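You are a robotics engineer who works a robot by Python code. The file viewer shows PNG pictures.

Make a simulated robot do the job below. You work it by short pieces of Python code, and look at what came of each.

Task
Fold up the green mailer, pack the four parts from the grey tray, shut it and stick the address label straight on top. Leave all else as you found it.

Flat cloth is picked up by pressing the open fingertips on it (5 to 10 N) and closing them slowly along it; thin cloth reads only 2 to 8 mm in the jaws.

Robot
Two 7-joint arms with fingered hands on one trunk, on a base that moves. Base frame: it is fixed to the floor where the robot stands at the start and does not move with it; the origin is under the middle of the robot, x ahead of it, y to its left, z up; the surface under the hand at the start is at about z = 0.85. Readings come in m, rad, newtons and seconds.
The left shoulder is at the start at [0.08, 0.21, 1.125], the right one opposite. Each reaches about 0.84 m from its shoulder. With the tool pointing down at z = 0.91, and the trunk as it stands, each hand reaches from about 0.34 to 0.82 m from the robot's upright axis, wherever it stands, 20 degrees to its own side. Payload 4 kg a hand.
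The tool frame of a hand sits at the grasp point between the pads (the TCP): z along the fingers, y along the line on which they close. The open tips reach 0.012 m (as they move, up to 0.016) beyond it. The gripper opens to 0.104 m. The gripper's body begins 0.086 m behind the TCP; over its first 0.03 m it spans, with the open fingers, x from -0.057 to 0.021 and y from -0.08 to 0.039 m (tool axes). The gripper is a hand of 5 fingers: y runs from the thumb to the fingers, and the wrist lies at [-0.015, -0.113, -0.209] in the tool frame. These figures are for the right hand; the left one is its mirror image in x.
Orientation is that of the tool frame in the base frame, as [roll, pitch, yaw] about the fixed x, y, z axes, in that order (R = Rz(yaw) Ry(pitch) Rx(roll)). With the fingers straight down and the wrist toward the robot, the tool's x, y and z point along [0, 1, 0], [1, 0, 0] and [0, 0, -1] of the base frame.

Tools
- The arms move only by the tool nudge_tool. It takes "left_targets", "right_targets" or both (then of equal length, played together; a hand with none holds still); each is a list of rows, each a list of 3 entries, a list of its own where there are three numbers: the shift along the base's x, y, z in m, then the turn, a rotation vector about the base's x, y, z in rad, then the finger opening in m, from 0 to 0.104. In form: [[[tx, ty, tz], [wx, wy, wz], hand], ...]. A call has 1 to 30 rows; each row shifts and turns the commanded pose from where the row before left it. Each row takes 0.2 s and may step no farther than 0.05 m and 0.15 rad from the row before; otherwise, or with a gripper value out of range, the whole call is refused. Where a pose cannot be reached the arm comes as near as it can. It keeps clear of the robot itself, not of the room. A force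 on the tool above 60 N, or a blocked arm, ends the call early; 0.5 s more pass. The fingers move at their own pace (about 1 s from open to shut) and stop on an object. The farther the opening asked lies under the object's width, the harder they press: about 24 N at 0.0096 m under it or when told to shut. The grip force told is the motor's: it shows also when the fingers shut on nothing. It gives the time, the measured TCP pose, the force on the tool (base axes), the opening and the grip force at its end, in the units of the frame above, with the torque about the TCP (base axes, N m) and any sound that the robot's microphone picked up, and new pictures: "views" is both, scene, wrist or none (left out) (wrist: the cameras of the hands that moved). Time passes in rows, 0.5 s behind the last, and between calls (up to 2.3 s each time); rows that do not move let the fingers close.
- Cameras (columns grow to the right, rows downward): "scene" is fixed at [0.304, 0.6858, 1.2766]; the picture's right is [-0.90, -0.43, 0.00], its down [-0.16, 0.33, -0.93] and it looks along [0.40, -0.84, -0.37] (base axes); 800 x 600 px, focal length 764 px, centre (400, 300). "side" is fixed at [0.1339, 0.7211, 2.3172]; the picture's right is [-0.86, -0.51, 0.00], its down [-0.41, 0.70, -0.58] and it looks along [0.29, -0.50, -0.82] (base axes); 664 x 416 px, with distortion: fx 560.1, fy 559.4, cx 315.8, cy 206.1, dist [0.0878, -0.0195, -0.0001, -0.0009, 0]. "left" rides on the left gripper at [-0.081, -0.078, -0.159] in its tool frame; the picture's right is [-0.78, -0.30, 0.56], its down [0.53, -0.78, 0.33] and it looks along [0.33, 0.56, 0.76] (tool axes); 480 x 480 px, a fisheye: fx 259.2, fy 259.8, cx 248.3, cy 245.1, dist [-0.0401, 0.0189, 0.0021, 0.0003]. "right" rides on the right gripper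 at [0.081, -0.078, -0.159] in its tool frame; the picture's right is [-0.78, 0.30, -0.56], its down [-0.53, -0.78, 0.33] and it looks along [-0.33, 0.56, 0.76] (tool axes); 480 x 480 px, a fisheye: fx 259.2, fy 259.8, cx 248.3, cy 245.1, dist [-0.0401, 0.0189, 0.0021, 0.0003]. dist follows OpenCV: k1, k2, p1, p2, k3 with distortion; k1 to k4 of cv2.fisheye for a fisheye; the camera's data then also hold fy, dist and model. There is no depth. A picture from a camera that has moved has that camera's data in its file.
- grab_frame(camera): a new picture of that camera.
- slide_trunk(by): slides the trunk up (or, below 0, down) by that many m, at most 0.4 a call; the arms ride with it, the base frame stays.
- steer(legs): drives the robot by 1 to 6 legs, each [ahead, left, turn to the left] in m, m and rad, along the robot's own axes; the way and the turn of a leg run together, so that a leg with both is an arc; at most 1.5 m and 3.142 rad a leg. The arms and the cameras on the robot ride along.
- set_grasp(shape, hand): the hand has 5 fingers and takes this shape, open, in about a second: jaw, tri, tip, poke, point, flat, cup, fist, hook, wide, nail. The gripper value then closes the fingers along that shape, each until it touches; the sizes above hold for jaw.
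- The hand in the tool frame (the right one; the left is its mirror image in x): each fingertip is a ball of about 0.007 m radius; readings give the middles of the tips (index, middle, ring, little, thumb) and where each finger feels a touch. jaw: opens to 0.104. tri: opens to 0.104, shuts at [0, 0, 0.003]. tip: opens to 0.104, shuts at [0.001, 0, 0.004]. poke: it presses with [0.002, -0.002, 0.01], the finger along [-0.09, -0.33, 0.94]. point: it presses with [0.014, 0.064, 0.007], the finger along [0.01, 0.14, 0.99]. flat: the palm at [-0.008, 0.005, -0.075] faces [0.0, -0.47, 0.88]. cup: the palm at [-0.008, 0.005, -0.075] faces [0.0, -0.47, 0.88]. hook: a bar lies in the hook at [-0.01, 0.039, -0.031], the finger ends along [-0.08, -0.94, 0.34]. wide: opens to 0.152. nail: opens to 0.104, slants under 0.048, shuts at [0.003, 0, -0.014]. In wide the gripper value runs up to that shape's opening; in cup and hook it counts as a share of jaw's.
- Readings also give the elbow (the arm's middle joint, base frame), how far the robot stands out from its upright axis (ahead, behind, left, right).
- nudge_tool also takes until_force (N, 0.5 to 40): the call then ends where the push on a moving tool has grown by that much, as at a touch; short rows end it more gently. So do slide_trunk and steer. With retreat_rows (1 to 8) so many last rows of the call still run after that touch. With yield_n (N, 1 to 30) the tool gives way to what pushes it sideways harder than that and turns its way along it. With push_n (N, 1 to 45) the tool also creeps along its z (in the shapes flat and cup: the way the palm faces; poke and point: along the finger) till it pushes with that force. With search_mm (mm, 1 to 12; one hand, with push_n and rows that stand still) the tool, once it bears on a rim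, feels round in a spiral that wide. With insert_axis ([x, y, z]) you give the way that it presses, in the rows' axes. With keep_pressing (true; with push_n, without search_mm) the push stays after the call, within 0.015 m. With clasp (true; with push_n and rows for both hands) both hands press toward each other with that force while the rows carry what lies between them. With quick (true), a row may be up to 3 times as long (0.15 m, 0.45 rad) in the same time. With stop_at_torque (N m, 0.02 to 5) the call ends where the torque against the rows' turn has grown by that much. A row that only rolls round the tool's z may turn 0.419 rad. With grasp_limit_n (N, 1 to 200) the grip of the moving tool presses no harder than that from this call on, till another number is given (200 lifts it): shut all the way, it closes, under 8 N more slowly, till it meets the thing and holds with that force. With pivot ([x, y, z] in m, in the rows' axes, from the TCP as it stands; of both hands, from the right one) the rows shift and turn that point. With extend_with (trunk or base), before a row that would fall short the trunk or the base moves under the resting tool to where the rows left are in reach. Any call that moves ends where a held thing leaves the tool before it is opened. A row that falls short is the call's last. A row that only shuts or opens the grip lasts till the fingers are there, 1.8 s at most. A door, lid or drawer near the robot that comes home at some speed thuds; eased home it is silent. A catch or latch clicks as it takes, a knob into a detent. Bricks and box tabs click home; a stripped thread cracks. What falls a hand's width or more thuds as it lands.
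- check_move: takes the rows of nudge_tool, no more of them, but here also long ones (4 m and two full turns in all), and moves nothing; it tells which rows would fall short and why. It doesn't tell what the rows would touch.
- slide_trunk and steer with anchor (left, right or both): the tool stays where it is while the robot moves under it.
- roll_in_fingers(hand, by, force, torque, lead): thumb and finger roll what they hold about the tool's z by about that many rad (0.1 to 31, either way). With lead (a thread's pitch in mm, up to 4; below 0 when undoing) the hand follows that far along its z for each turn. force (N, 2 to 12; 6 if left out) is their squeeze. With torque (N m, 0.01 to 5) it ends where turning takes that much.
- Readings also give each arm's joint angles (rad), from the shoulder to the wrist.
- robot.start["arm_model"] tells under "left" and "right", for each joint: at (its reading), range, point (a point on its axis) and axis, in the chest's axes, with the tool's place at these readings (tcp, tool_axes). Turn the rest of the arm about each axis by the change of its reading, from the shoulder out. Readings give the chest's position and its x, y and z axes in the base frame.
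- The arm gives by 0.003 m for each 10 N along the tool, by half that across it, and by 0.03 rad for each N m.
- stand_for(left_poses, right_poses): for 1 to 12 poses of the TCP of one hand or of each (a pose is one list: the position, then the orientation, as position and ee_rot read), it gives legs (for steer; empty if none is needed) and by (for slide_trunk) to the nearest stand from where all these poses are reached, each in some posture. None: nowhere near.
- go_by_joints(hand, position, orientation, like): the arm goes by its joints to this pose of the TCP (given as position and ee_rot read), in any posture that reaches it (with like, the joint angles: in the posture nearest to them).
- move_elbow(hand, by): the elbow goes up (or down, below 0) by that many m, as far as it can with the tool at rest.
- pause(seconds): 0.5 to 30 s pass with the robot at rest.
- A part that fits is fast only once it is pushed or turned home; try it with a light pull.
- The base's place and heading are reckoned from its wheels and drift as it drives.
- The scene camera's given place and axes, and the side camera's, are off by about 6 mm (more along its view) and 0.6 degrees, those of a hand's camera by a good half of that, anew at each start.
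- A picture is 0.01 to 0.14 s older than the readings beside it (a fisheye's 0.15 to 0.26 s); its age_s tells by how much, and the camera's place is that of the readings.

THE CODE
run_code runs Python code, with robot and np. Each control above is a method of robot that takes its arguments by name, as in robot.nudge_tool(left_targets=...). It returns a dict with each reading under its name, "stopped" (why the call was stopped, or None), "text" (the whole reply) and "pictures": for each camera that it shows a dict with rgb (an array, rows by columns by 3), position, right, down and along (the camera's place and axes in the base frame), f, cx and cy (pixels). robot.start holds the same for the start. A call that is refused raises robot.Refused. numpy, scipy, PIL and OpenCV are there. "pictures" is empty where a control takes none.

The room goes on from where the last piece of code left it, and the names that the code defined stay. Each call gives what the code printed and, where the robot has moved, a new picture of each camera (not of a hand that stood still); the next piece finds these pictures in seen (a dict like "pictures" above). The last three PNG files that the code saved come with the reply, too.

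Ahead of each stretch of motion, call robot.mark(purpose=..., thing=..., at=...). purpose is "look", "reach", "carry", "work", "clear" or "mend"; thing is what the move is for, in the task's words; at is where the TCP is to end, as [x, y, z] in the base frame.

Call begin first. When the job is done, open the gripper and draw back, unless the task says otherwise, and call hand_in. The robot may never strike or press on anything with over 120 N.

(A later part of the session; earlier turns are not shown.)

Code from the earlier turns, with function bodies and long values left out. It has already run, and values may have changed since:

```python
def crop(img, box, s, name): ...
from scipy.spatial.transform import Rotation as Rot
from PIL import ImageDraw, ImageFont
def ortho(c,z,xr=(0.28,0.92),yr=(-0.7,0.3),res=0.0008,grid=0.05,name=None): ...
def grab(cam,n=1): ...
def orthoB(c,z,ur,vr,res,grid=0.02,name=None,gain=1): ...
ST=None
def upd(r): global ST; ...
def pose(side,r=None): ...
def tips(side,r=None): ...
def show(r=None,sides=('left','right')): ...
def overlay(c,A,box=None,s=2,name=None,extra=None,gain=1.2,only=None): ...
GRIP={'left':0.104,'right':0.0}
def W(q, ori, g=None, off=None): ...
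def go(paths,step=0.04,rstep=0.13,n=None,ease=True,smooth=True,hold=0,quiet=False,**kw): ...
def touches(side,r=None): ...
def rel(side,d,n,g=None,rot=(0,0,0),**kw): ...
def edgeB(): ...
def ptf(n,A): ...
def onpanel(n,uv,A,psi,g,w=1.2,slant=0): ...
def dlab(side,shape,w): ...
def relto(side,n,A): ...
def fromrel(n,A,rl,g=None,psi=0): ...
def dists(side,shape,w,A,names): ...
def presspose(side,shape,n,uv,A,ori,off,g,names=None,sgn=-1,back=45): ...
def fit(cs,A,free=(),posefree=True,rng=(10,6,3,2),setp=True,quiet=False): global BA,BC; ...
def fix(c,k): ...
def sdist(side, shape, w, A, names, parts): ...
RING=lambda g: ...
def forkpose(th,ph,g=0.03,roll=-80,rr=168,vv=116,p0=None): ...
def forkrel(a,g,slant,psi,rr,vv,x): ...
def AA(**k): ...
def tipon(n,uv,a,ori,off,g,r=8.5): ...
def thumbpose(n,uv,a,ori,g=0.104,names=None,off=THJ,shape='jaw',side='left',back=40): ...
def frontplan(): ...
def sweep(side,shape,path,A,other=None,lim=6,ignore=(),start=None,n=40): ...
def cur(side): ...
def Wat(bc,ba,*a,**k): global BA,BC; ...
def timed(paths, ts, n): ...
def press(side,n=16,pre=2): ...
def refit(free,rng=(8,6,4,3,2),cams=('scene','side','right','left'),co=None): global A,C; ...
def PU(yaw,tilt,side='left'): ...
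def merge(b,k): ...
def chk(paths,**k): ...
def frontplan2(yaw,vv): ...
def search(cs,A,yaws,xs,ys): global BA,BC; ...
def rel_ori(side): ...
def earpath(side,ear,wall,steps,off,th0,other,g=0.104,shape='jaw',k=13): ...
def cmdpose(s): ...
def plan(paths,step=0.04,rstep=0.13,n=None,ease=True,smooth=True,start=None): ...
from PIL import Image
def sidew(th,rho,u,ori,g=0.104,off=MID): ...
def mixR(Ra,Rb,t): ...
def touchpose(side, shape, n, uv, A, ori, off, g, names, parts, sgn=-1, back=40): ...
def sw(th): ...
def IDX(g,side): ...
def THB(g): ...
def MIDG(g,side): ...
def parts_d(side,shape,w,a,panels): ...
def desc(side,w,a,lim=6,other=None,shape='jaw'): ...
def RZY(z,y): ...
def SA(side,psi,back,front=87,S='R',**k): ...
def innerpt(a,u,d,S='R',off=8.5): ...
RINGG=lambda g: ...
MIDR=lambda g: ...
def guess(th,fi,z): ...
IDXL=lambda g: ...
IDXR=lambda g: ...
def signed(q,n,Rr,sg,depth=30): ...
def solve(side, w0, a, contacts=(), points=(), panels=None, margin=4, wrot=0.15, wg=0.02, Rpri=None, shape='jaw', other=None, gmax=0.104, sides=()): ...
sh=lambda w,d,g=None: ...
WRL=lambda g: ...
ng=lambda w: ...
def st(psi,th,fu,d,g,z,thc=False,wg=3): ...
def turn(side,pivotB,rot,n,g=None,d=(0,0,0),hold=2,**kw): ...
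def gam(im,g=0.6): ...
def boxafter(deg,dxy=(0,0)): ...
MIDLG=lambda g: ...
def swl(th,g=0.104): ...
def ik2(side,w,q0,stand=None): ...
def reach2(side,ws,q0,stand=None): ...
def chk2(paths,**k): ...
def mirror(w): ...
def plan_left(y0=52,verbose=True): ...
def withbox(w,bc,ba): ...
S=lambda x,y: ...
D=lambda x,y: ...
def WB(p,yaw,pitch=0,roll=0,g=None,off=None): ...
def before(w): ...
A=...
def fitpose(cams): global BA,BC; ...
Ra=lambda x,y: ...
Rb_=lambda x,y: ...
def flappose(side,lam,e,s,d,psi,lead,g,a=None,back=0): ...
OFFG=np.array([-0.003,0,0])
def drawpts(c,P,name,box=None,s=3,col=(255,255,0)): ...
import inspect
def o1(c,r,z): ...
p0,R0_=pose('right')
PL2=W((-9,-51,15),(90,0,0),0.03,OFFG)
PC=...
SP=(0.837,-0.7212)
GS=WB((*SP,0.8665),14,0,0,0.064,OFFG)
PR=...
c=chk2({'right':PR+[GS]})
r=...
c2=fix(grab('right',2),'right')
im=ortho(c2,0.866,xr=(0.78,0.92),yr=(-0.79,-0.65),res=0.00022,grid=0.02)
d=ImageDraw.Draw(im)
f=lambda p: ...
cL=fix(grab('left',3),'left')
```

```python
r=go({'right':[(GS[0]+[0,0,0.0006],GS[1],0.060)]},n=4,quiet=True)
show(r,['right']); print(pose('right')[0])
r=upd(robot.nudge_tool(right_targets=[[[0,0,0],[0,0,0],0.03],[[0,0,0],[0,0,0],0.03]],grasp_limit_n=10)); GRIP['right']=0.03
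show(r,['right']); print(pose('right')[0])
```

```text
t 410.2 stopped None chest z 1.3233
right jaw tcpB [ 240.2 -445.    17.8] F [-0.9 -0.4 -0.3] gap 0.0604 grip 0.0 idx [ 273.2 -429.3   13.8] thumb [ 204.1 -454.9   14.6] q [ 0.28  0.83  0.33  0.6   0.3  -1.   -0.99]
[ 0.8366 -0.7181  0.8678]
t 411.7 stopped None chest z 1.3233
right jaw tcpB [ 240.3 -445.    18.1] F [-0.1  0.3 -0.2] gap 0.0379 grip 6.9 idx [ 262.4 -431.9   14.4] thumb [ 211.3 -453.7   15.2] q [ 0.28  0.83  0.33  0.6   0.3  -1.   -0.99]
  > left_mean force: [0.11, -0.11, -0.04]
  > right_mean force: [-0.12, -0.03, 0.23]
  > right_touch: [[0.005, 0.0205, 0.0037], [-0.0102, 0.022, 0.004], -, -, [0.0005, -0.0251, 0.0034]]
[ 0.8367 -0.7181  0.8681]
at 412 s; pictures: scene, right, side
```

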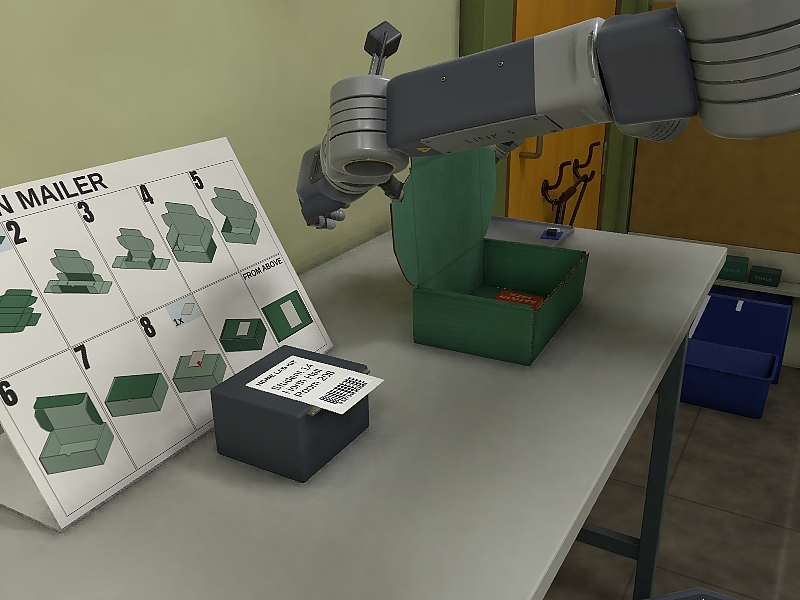

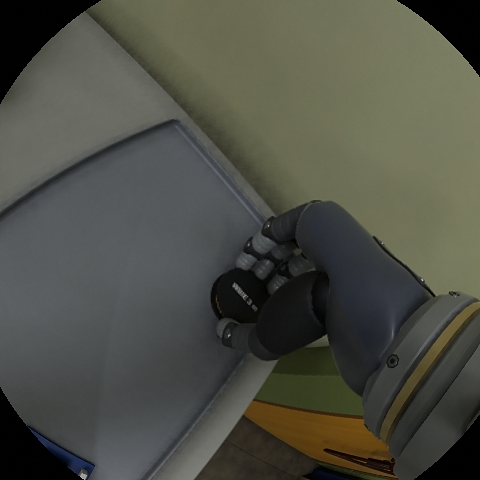

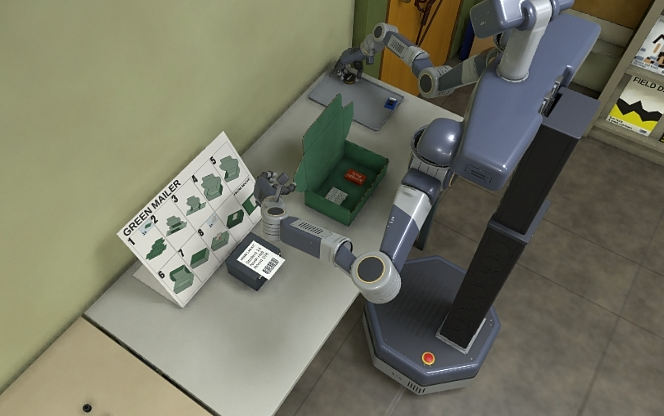

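```python
p0,R0_=pose('right'); OS=np.array([-0.0025,-0.002,0])
PL3=W((3,-4,17),(8,0,0),None,OS)
PC=[(p0+[0,0,0.03],R0_,None),WB((0.73,-0.64,0.95),14,0,0,None,OS),W((-12,-215,125),(10,0,0),None,OS),W((-8,-50,118),(8,0,0),None,OS),W((0,-6,80),(8,0,0),None,OS),W((3,-4,24),(8,0,0),None,OS)]
sweep('right','jaw',[(w[0],w[1],0.044) for w in PC],A,lim=30,ignore=('floor','table'))
c=chk2({'right':PC}); print(c)
if 'every row' in c[2]:
    robot.mark(purpose='carry',thing='wire spool (part) into the green mailer',at=[float(x) for x in PL3[0]])
    r=go({'right':PC},step=0.034); touches('right')
    if not r['stopped']: r=rel('right',(0,0,-9),3,until_force=2.5)
```

```text
sweep right [('back:ring0', (24.0, 0.97)), ('lid:ring0', (25.0, 0.95)), ('back:mid0', (25.0, 0.97)), ('back:ring1', (25.0, 0.97)), ('lid:mid0', (26.0, 0.95)), ('lid:ring1', (26.0, 0.95)), ('lid:lit0', (26.0, 0.97)), ('back:lit0', (26.0, 0.97))]
(20, 1, 'every row is in reach')
t 416.8 stopped None chest z 1.3203
right jaw tcpB [ 2.9 -0.3 23.8] F [ 0.3 -0.5  0.4] gap 0.0384 grip 10.0 idx [26.6  9.6 20.1] thumb [-26.3  -3.7  21.1] q [-0.65  0.17 -0.29  1.55 -0.4  -1.23  0.79]
  > right_touch: [[0.005, 0.0221, 0.0043], [-0.0114, 0.0217, 0.0047], -, -, [-0.0006, -0.0238, 0.0031]]
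touch [[0.005, 0.0221, 0.0043], [-0.0114, 0.0217, 0.0047], None, None, [-0.0006, -0.0238, 0.0031]]
touch in box mm [array([24.2,  7.6, 19.6]), array([26. , -8.7, 19.2]), array([-20.6,  -4.1,  20.6])]
t 417.8 stopped None chest z 1.3203
right jaw tcpB [ 4.2 -0.3 16.7] F [-0.2 -0.8  1. ] gap 0.0384 grip 9.5 idx [27.9  9.7 13. ] thumb [-25.1  -3.7  14.3] q [-0.65  0.17 -0.29  1.52 -0.41 -1.21  0.81]
  > right_touch: [[0.0049, 0.0209, 0.0043], [-0.0114, 0.0215, 0.0044], -, -, [-0.001, -0.0239, 0.0034]]
touch [[0.0049, 0.0209, 0.0043], [-0.0114, 0.0215, 0.0044], None, None, [-0.001, -0.0239, 0.0034]]
touch in box mm [array([24.3,  7.4, 12.5]), array([27.1, -8.7, 12.4]), array([-19.3,  -4.5,  13.2])]
at 418 s; pictures: scene, right, side
```

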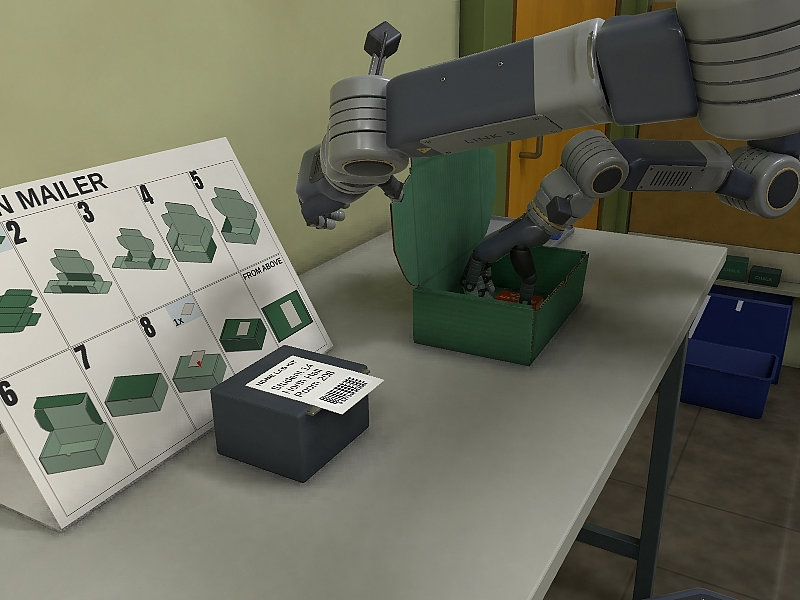

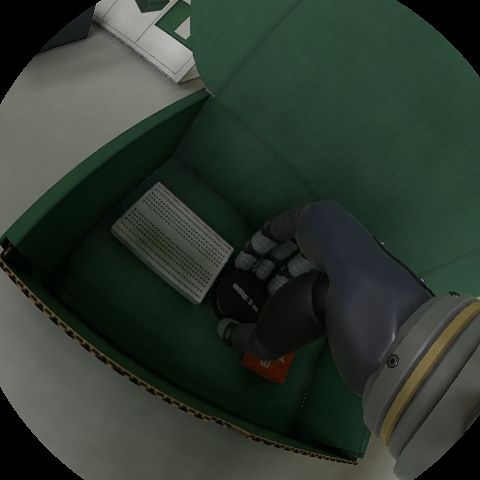

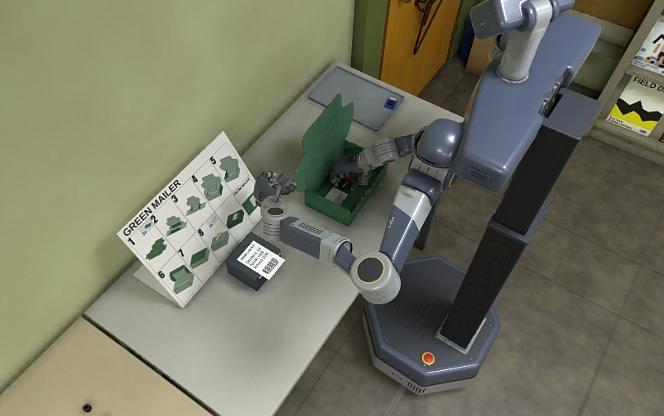

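```python
PCB=(0.650,-0.6862); HP=WB((*PCB,0.897),6.6,0,0,0.06)
PR=[W((2,-4,32),(8,0,0),0.056,OS),W((-3,-6,75),(8,0,0),0.056,OS),W((-10,-50,116),(8,0,0),0.056,OS),W((-12,-200,120),(8,0,0),0.058,OS),WB((0.625,-0.62,0.945),7,0,0,0.06),HP]
sweep('right','jaw',PR,A,lim=25,ignore=('floor','table'))
c=chk2({'right':PR}); print(c)
if 'every row' in c[2]:
    robot.mark(purpose='clear',thing='wire spool',at=[float(x) for x in PR[1][0]])
    r=upd(robot.nudge_tool(right_targets=[[[0,0,0.0003],[0,0,0],0.056]])); GRIP['right']=0.056; show(r,['right'])
    robot.mark(purpose='reach',thing='camera board (part in the grey tray)',at=[PCB[0],PCB[1],0.868])
    r=go({'right':PR},step=0.038); touches('right')
    r=upd(robot.set_grasp(shape='tip',hand='right')); GRIP['right']=0.104; show(r,['right']); print(pose('right')[0])
```

```text
sweep right [('back:ring0', (23.0, 0.05)), ('lid:ring0', (23.0, 0.05)), ('back:mid0', (24.0, 0.05)), ('back:ring1', (24.0, 0.05)), ('back:lit1', (25.0, 0.05)), ('lid:mid0', (25.0, 0.05)), ('lid:ring1', (25.0, 0.05))]
(15, 1, 'every row is in reach')
t 419.1 stopped None chest z 1.3203
right jaw tcpB [ 4.1 -0.1 16.3] F [-0.   0.4  0.4] gap 0.0559 grip 0.1 idx [37.6 11.4 13.1] thumb [-31.   -4.9  12.9] q [-0.65  0.17 -0.29  1.52 -0.41 -1.21  0.81]
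t 422.6 stopped None chest z 1.321
right jaw tcpB [  53.9 -418.2   48. ] F [-0.5 -0.   0. ] gap 0.0601 grip 0.1 idx [  89.9 -406.9   43.8] thumb [  16.  -423.3   45.5] q [ 0.14  0.19  0.44  1.62  0.37 -1.33 -0.8 ]
touch None
touch in box mm []
t 423.5 stopped None chest z 1.321
right tip tcpB [  53.5 -417.7   48.1] F [0.5 0.5 0.3] gap 0.0923 grip 0.2 idx [ 111.  -409.4   45.7] thumb [  -4.8 -425.3   47.1] q [ 0.14  0.18  0.44  1.62  0.37 -1.33 -0.79]
[ 0.6506 -0.6868  0.8981]
at 424 s; pictures: scene, right, side
```

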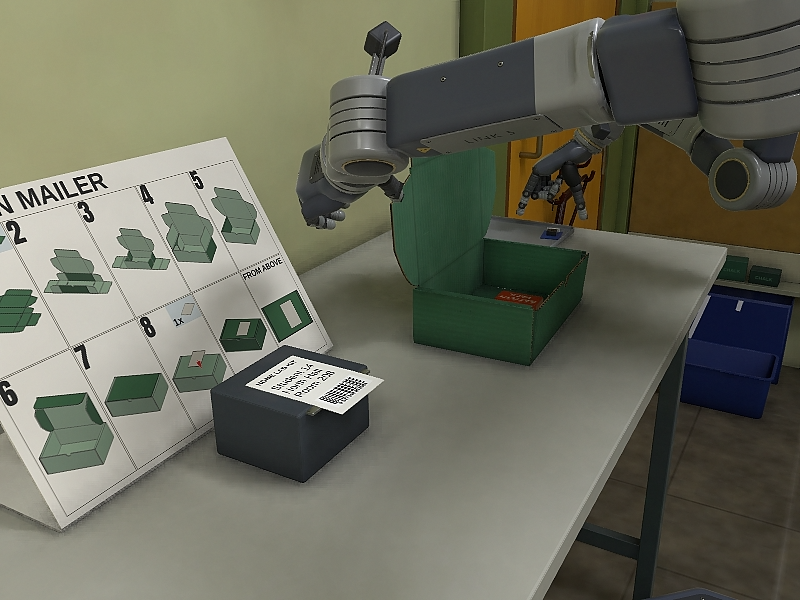

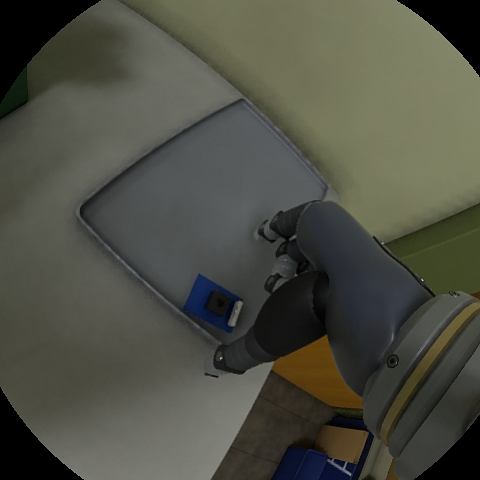

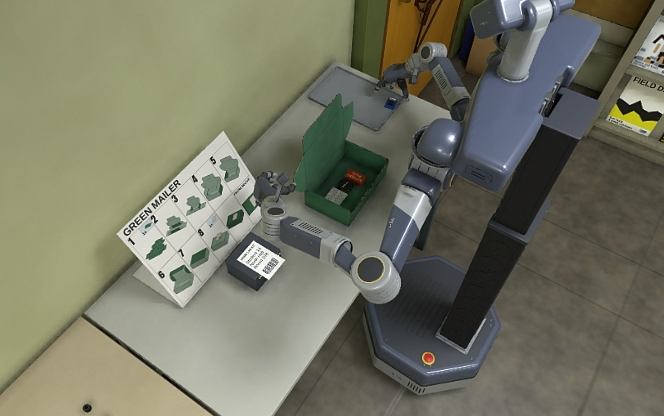

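```python
c3=fix(grab('right',4),'right'); print(np.round(c3['position'],4))
im=ortho(c3,0.856,xr=(0.60,0.70),yr=(-0.74,-0.63),res=0.00013,grid=0.01); im=Image.fromarray(np.clip(np.array(im)*1.8,0,255).astype(np.uint8)); im.save('o3.png')
im=ortho(c3,0.8645,xr=(0.60,0.70),yr=(-0.74,-0.63),res=0.00013,grid=0.01); im=Image.fromarray(np.clip(np.array(im)*1.8,0,255).astype(np.uint8)); im.save('o4.png')
crop(np.clip(c3['rgb']*1.6,0,255).astype(np.uint8),(160,190,330,400),4.5,'r.png')
p,Rm=pose('right'); print(np.round((tips('right')-p)@Rm*1e3,1))
```

```text
[ 0.5656 -0.6146  1.0578]
[[  0.5  58.1   2.1]
 [ -9.1  -5.1 -45.7]
 [-24.9  -7.2 -53.4]
 [-37.   -8.5 -58.4]
 [  0.4 -58.8   1.3]]
at 427 s; pictures: o3.png, o4.png, r.png
```

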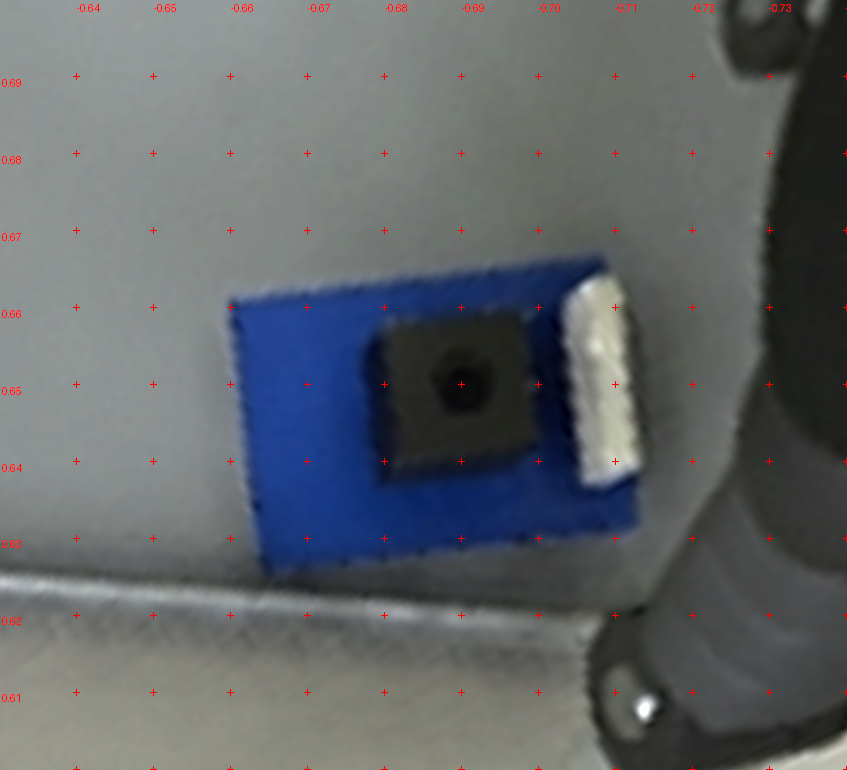

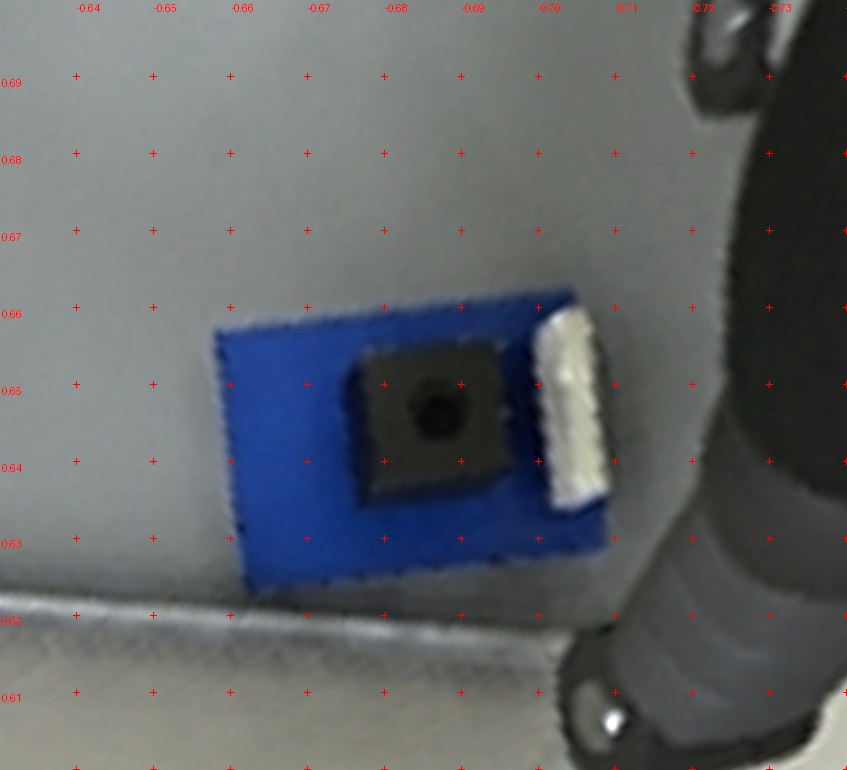

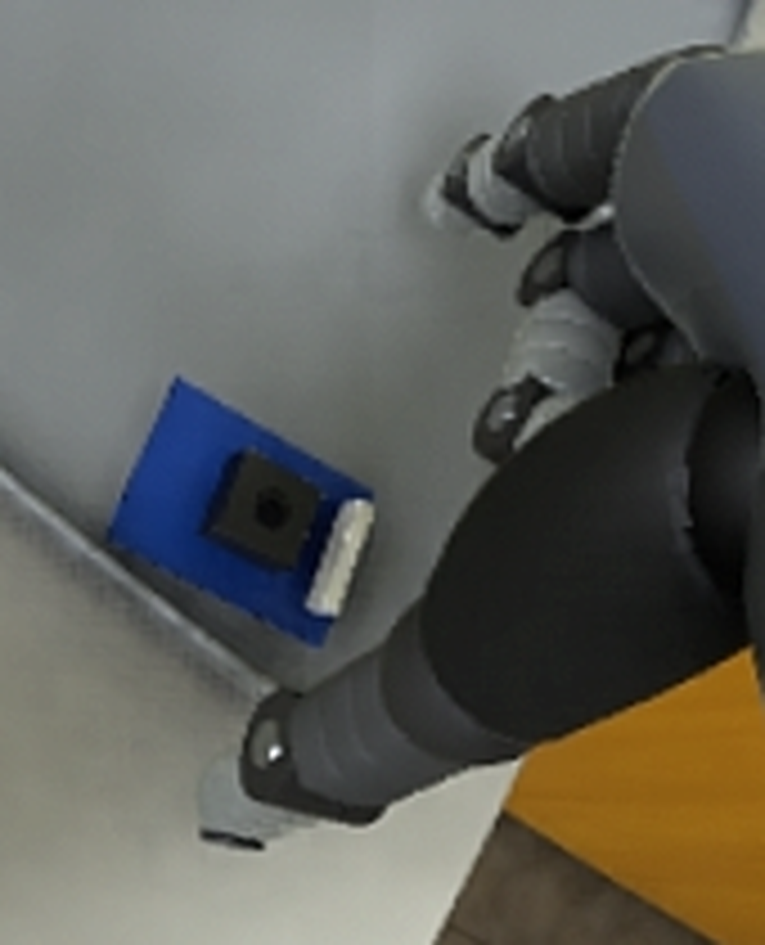

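```python
GP=WB((0.6468,-0.6866,0.8745),6.6,0,0,0.025)
p,Rm=pose('right'); d=(GP[0]-p); wv=Rot.from_matrix(GP[1]@Rm.T).as_rotvec()
fr=[0.1,0.15,0.2,0.2,0.2,0.15]; gs=[0.08,0.056,0.032,0.025,0.025,0.025]
r=upd(robot.nudge_tool(right_targets=[[list(map(float,d*f_)),list(map(float,wv*f_)),g] for f_,g in zip(fr,gs)])); GRIP['right']=0.025
show(r,['right']); print(pose('right')[0]); p,Rm=pose('right'); print(np.round((tips('right')-p)@Rm*1e3,1))
c3=fix(grab('right',3),'right')
im=ortho(c3,0.8645,xr=(0.60,0.70),yr=(-0.74,-0.63),res=0.00013,grid=0.01); im=Image.fromarray(np.clip(np.array(im)*1.8,0,255).astype(np.uint8)); d_=ImageDraw.Draw(im)
for t in tips('right')[[0,4]]: x,y=(-0.63-t[1])/0.00013,(0.70-t[0])/0.00013; d_.ellipse([x-54,y-54,x+54,y+54],outline=(0,255,255))
im.save('o4.png')
```

```text
t 430.3 stopped None chest z 1.321
right tip tcpB [  48.3 -417.6   23. ] F [-0.2  1.5  0.3] gap 0.0265 grip 0.0 idx [  63.5 -414.4   19.4] thumb [  26.5 -421.3   20.6] q [ 0.14  0.15  0.44  1.58  0.4  -1.25 -0.83]
  > right_touch: [-, -, -, -, [0.0045, -0.0246, 0.012]]
[ 0.6454 -0.6866  0.873 ]
[[  1.1  15.5   3.6]
 [ -8.4  -4.  -47.9]
 [-25.   -7.2 -55.9]
 [-36.9  -8.1 -63.3]
 [ -0.6 -22.1   2.4]]
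at 430 s; pictures: scene, right, side, o4.png
```

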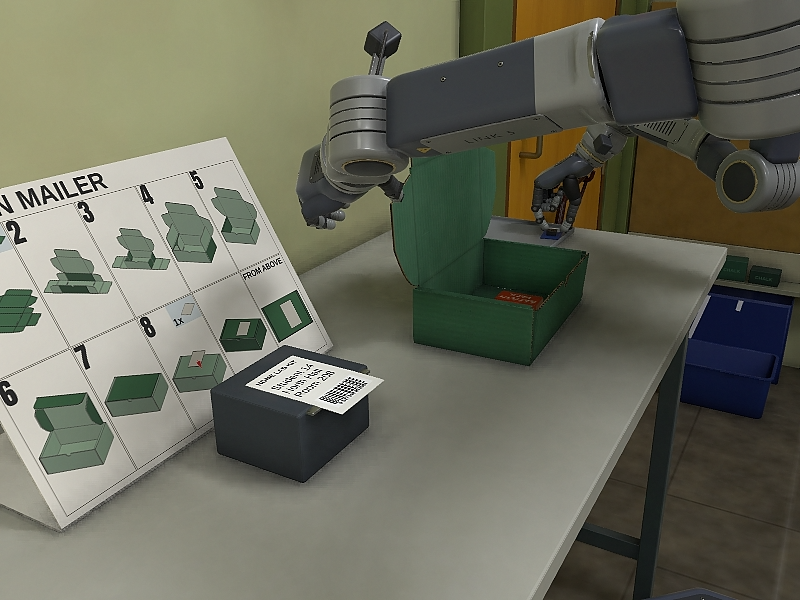

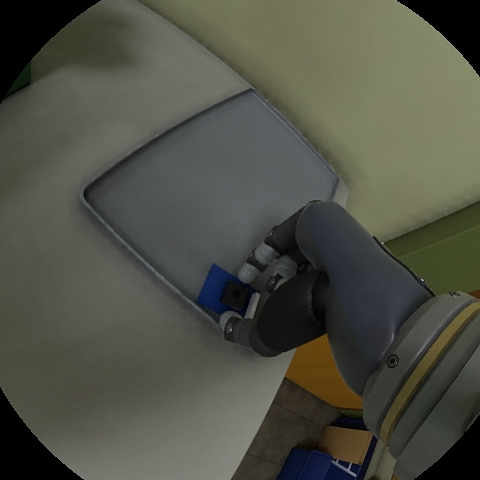

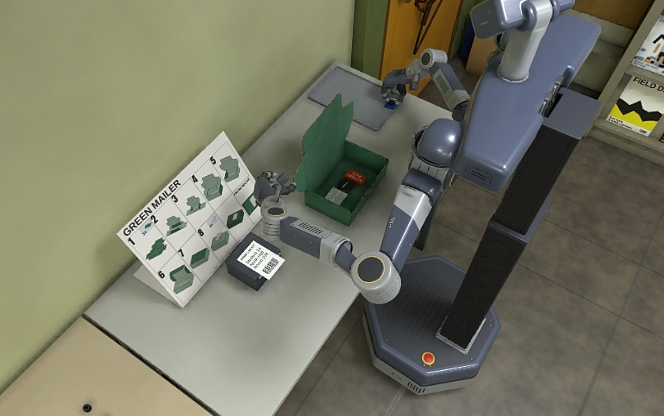

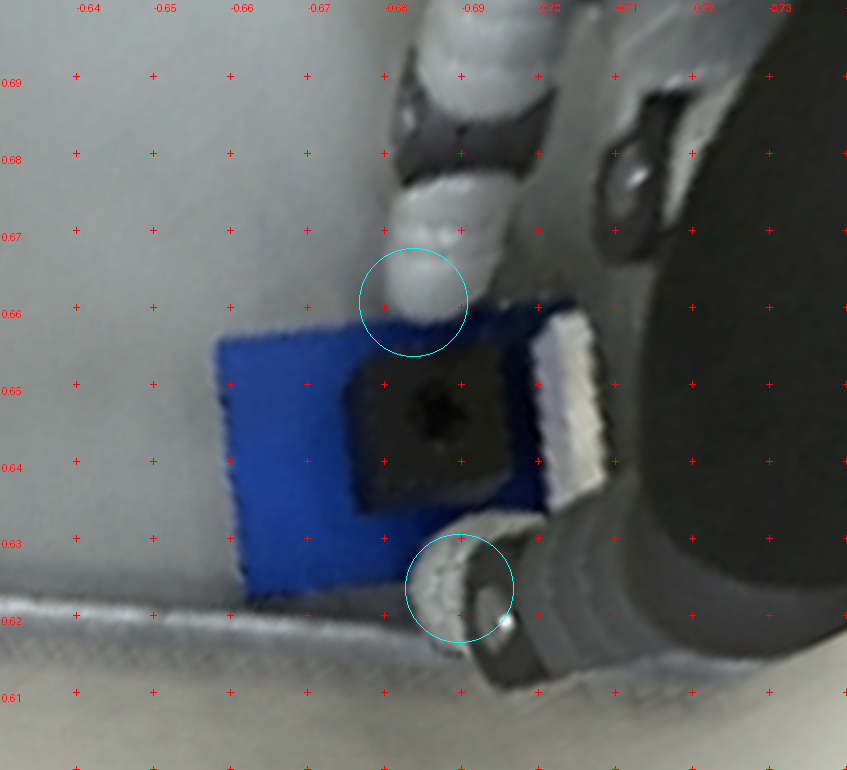

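```python
r=upd(robot.nudge_tool(right_targets=[[[0.0035,0.0003,0.0005],[0,0,0],0.025],[[0.0003,0,-0.003],[0,0,0],0.025],[[0,0,-0.003],[0,0,0],0.025],[[0,0,-0.002],[0,0,0],0.025]],until_force=2.0))
show(r,['right']); print(pose('right')[0]); p,Rm=pose('right'); print(np.round((tips('right')-p)@Rm*1e3,1))
c3=fix(grab('right',3),'right')
im=ortho(c3,0.8645,xr=(0.60,0.70),yr=(-0.74,-0.63),res=0.00013,grid=0.01); im=Image.fromarray(np.clip(np.array(im)*1.8,0,255).astype(np.uint8)); d_=ImageDraw.Draw(im)
for t in tips('right')[[0,4]]: x,y=(-0.63-t[1])/0.00013,(0.70-t[0])/0.00013; d_.ellipse([x-54,y-54,x+54,y+54],outline=(0,255,255))
im.save('o4.png')
```

```text
t 431.4 stopped None chest z 1.321
right tip tcpB [  53.1 -416.4   16.4] F [-1.   0.1  0.8] gap 0.0244 grip 0.2 idx [  71.5 -414.4   12.7] thumb [  33.5 -419.1   13.7] q [ 0.14  0.15  0.44  1.55  0.4  -1.23 -0.83]
  > right_touch: [[0.0032, 0.0203, 0.0124], -, -, -, -]
[ 0.6502 -0.6855  0.8664]
[[ -0.5  18.5   3.7]
 [ -8.   -3.8 -46.5]
 [-24.4  -6.8 -55.3]
 [-36.5  -7.6 -62. ]
 [  0.  -19.8   2.7]]
at 431 s; pictures: scene, right, side, o4.png
```

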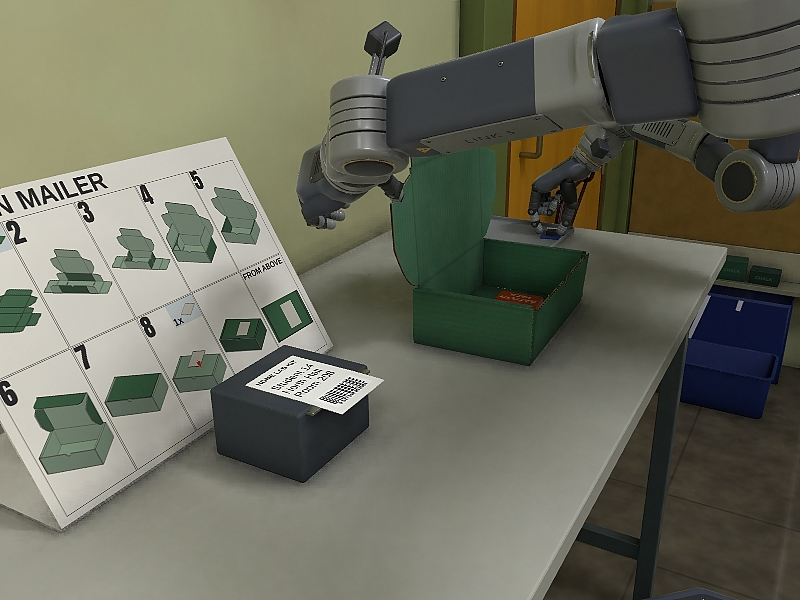

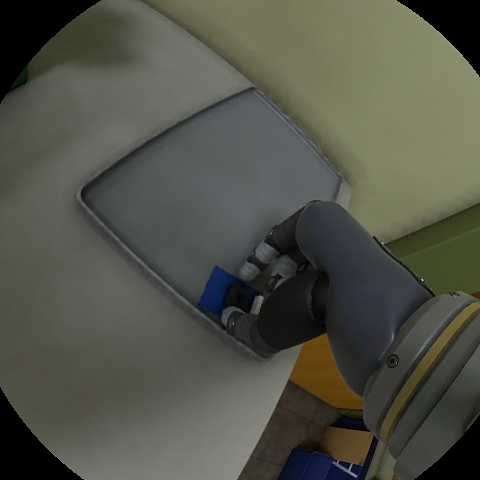

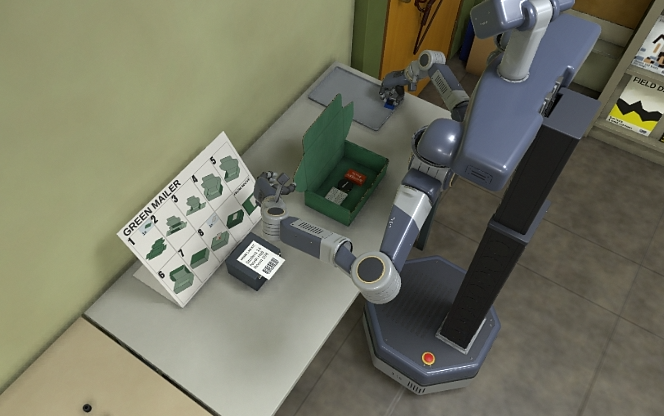

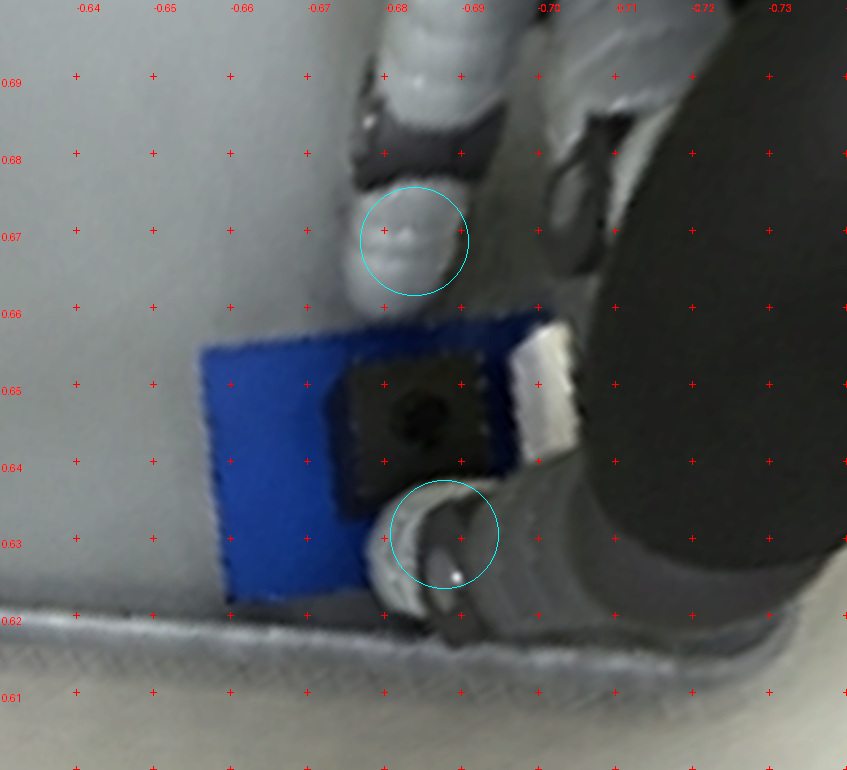

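```python
r=upd(robot.nudge_tool(right_targets=[[[-0.002,0,0.0017],[0,0,0],0.021],[[0,0,0],[0,0,0],0.004],[[0,0,0],[0,0,0],0.004]],grasp_limit_n=8)); GRIP['right']=0.004
show(r,['right']); print(pose('right')[0]); p,Rm=pose('right'); print(np.round((tips('right')-p)@Rm*1e3,1))
c3=fix(grab('right',3),'right'); crop(np.clip(c3['rgb']*1.6,0,255).astype(np.uint8),(160,210,330,380),5,'r.png')
```

```text
t 432.8 stopped None chest z 1.321
right tip tcpB [  49.4 -418.3   18.1] F [-0.5 -0.3  1.4] gap 0.0181 grip 8.1 idx [  62.  -415.9   14.8] thumb [  34.9 -420.5   16.2] q [ 0.14  0.15  0.44  1.56  0.4  -1.23 -0.83]
  > left_mean force: [0.18, -0.02, -0.2]
  > right_mean force: [0.11, 0.02, 0.48]
  > right_touch: [[0.001, 0.0081, 0.0032], -, -, -, [-0.0001, -0.01, 0.0029]]
[ 0.6465 -0.6873  0.8681]
[[  0.7  12.8   3.3]
 [ -7.9  -3.7 -54.5]
 [-25.1  -6.5 -61.5]
 [-35.9  -8.1 -66.8]
 [ -0.2 -14.7   1.9]]
at 433 s; pictures: scene, right, side, r.png
```

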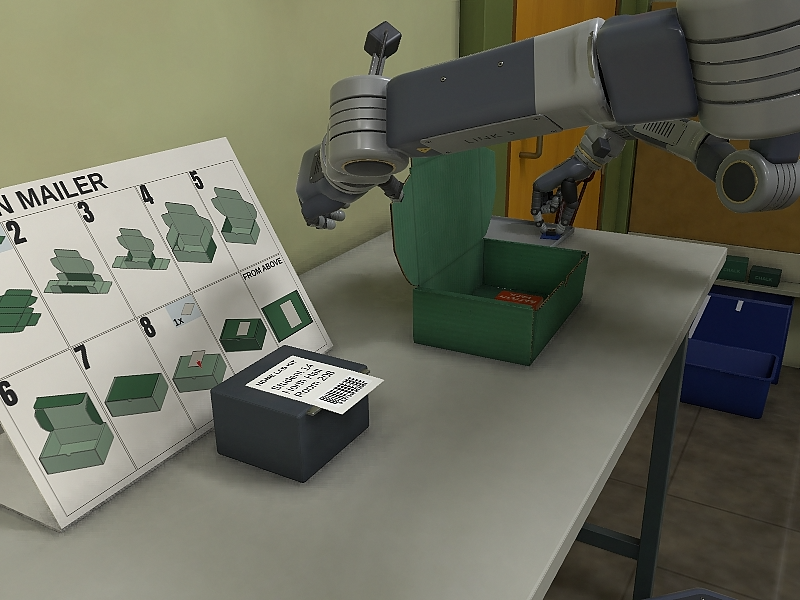

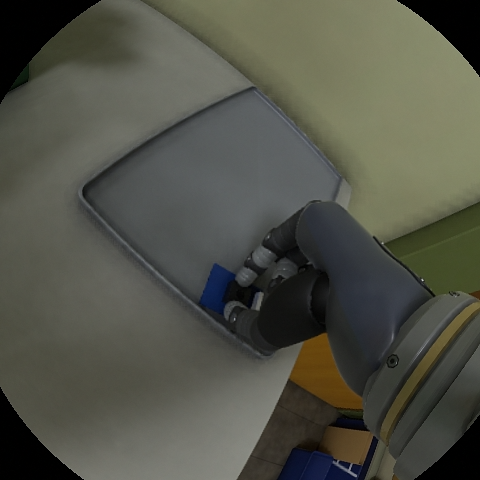

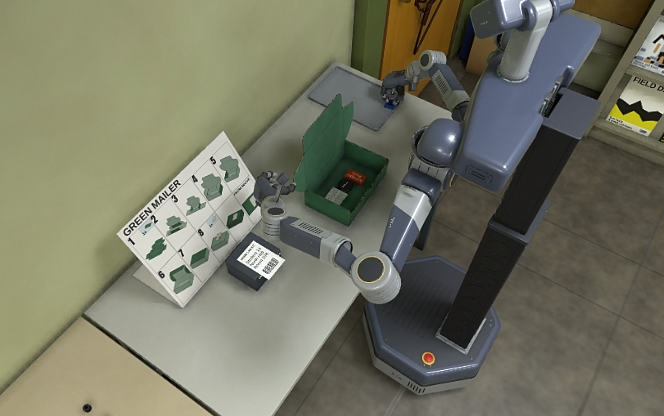

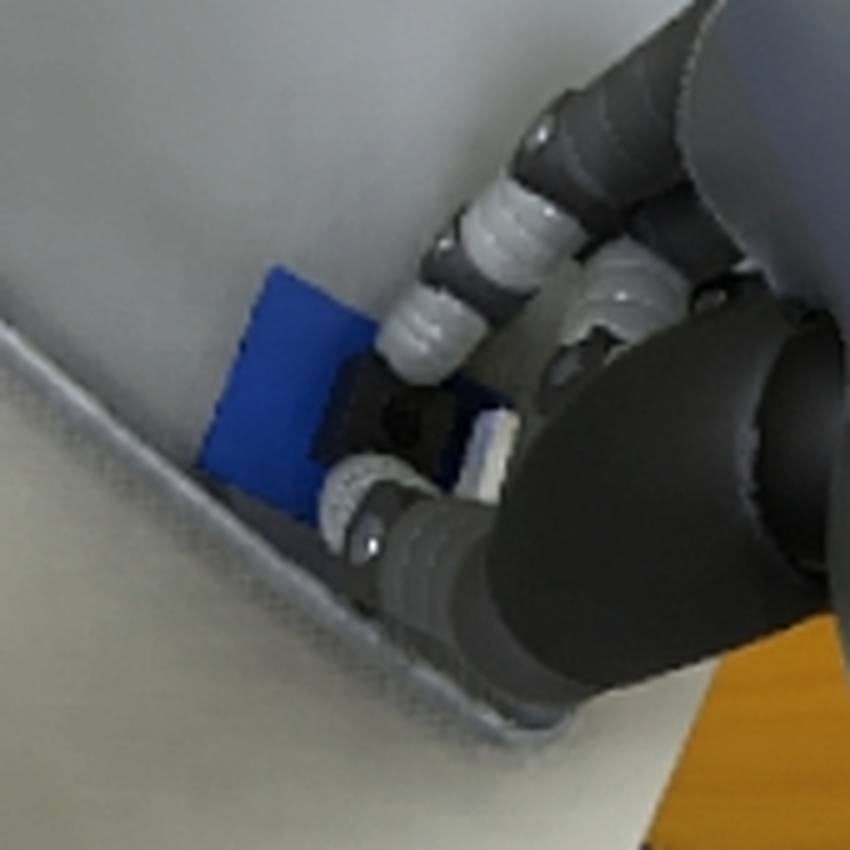

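```python
cL=fix(grab('left',4),'left'); 
im=orthoB(cL,0.865,(-0.10,0.10),(-0.13,0.13),0.0003,name='l.png',gain=2.0)
p0,R0_=pose('right')
PL4=W((-47,0,17),(90,0,0),None)
PC=[(p0+[0.002,0,0.025],R0_,None),WB((0.63,-0.62,0.945),20,0,0,None),W((-20,-200,125),(55,0,0),None),W((-38,-50,115),(84,0,0),None),W((-43,-2,75),(90,0,0),None),W((-46,0,25),(90,0,0),None)]
sweep('right','tip',[(w[0],w[1],0.03) for w in PC+[PL4]],A,lim=30,ignore=('floor','table'))
reach2('right',PC,ST['right_joint angles'])
```

```text
sweep right [('front:th0', (17.0, 1.0)), ('front:idx1', (18.0, 1.0)), ('front:th1', (20.0, 1.0)), ('front:idx0', (20.0, 1.0)), ('front:palm', (21.0, 1.0)), ('front:th2', (23.0, 1.0))]
   e0.000 [ 0.2  0.2  0.4  1.6  0.4 -1.3 -0.8] elbow [ 0.31 -0.53  1.02]
   e0.000 [ 0.2  0.1  0.2  1.8  0.5 -1.5 -0.8] elbow [ 0.3  -0.53  1.02]
   e0.000 [ 0.1  0.1 -0.1  2.   0.6 -1.7 -0.9] elbow [ 0.28 -0.53  1.02]
   e0.000 [ 0.1  0.3 -0.6  1.8  0.7 -1.6 -0.8] elbow [ 0.34 -0.56  1.03]
   e0.000 [ 0.2  0.4 -0.9  1.6  0.8 -1.4 -0.8] elbow [ 0.36 -0.57  1.04]
   e0.000 [ 0.3  0.3 -1.1  1.5  0.8 -1.2 -0.9] elbow [ 0.35 -0.58  1.03]
at 433 s; pictures: l.png
```

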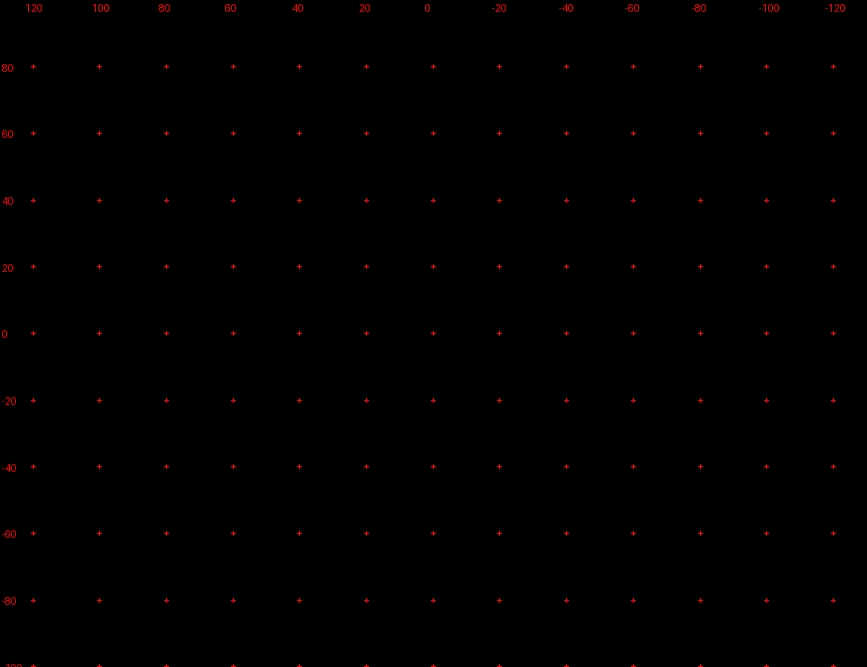

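```python
im=orthoB(cL,0.015,(-0.10,0.10),(-0.13,0.13),0.0003,name='l.png',gain=2.2)
```

```text
at 433 s; pictures: l.png
```

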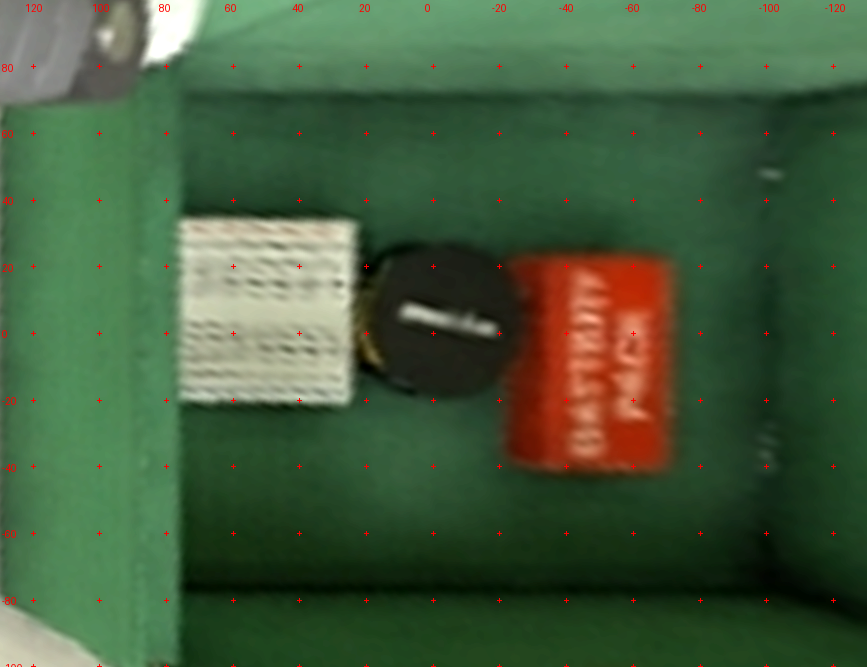

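```python
PL4=W((-47.5,3,17),(90,0,0),None)
PC=[(p0+[0.002,0,0.025],R0_,None),WB((0.63,-0.62,0.945),20,0,0,None),W((-20,-200,125),(55,0,0),None),W((-38,-50,117),(84,0,0),None),W((-44,1,80),(90,0,0),None),W((-47.5,3,36),(90,0,0),None)]
c=chk2({'right':PC}); print(c)
if 'every row' in c[2]:
    robot.mark(purpose='carry',thing='camera board (part) into the green mailer',at=[float(x) for x in PL4[0]])
    r=go({'right':PC},step=0.028); touches('right')
    cL=fix(grab('left',3),'left'); im=orthoB(cL,0.024,(-0.10,0.10),(-0.13,0.13),0.0003,name='l.png',gain=2.2)
```

```text
(16, 1, 'every row is in reach')
t 437.6 stopped None chest z 1.3213
right tip tcpB [-46.3   3.   35. ] F [ 0.3 -0.4  0. ] gap 0.0187 grip 7.8 idx [-47.   15.8  31.7] thumb [-47.9 -11.9  32.7] q [-0.5   0.21 -0.07  1.53  0.58 -1.41 -1.05]
  > right_touch: [[0.0009, 0.0091, 0.0027], -, -, -, [0.0012, -0.0095, 0.004]]
touch [[0.0009, 0.0091, 0.0027], None, None, None, [0.0012, -0.0095, 0.004]]
touch in box mm [array([-47.2,  12.1,  32.3]), array([-47.5,  -6.5,  31. ])]
at 438 s; pictures: scene, right, side, l.png
```

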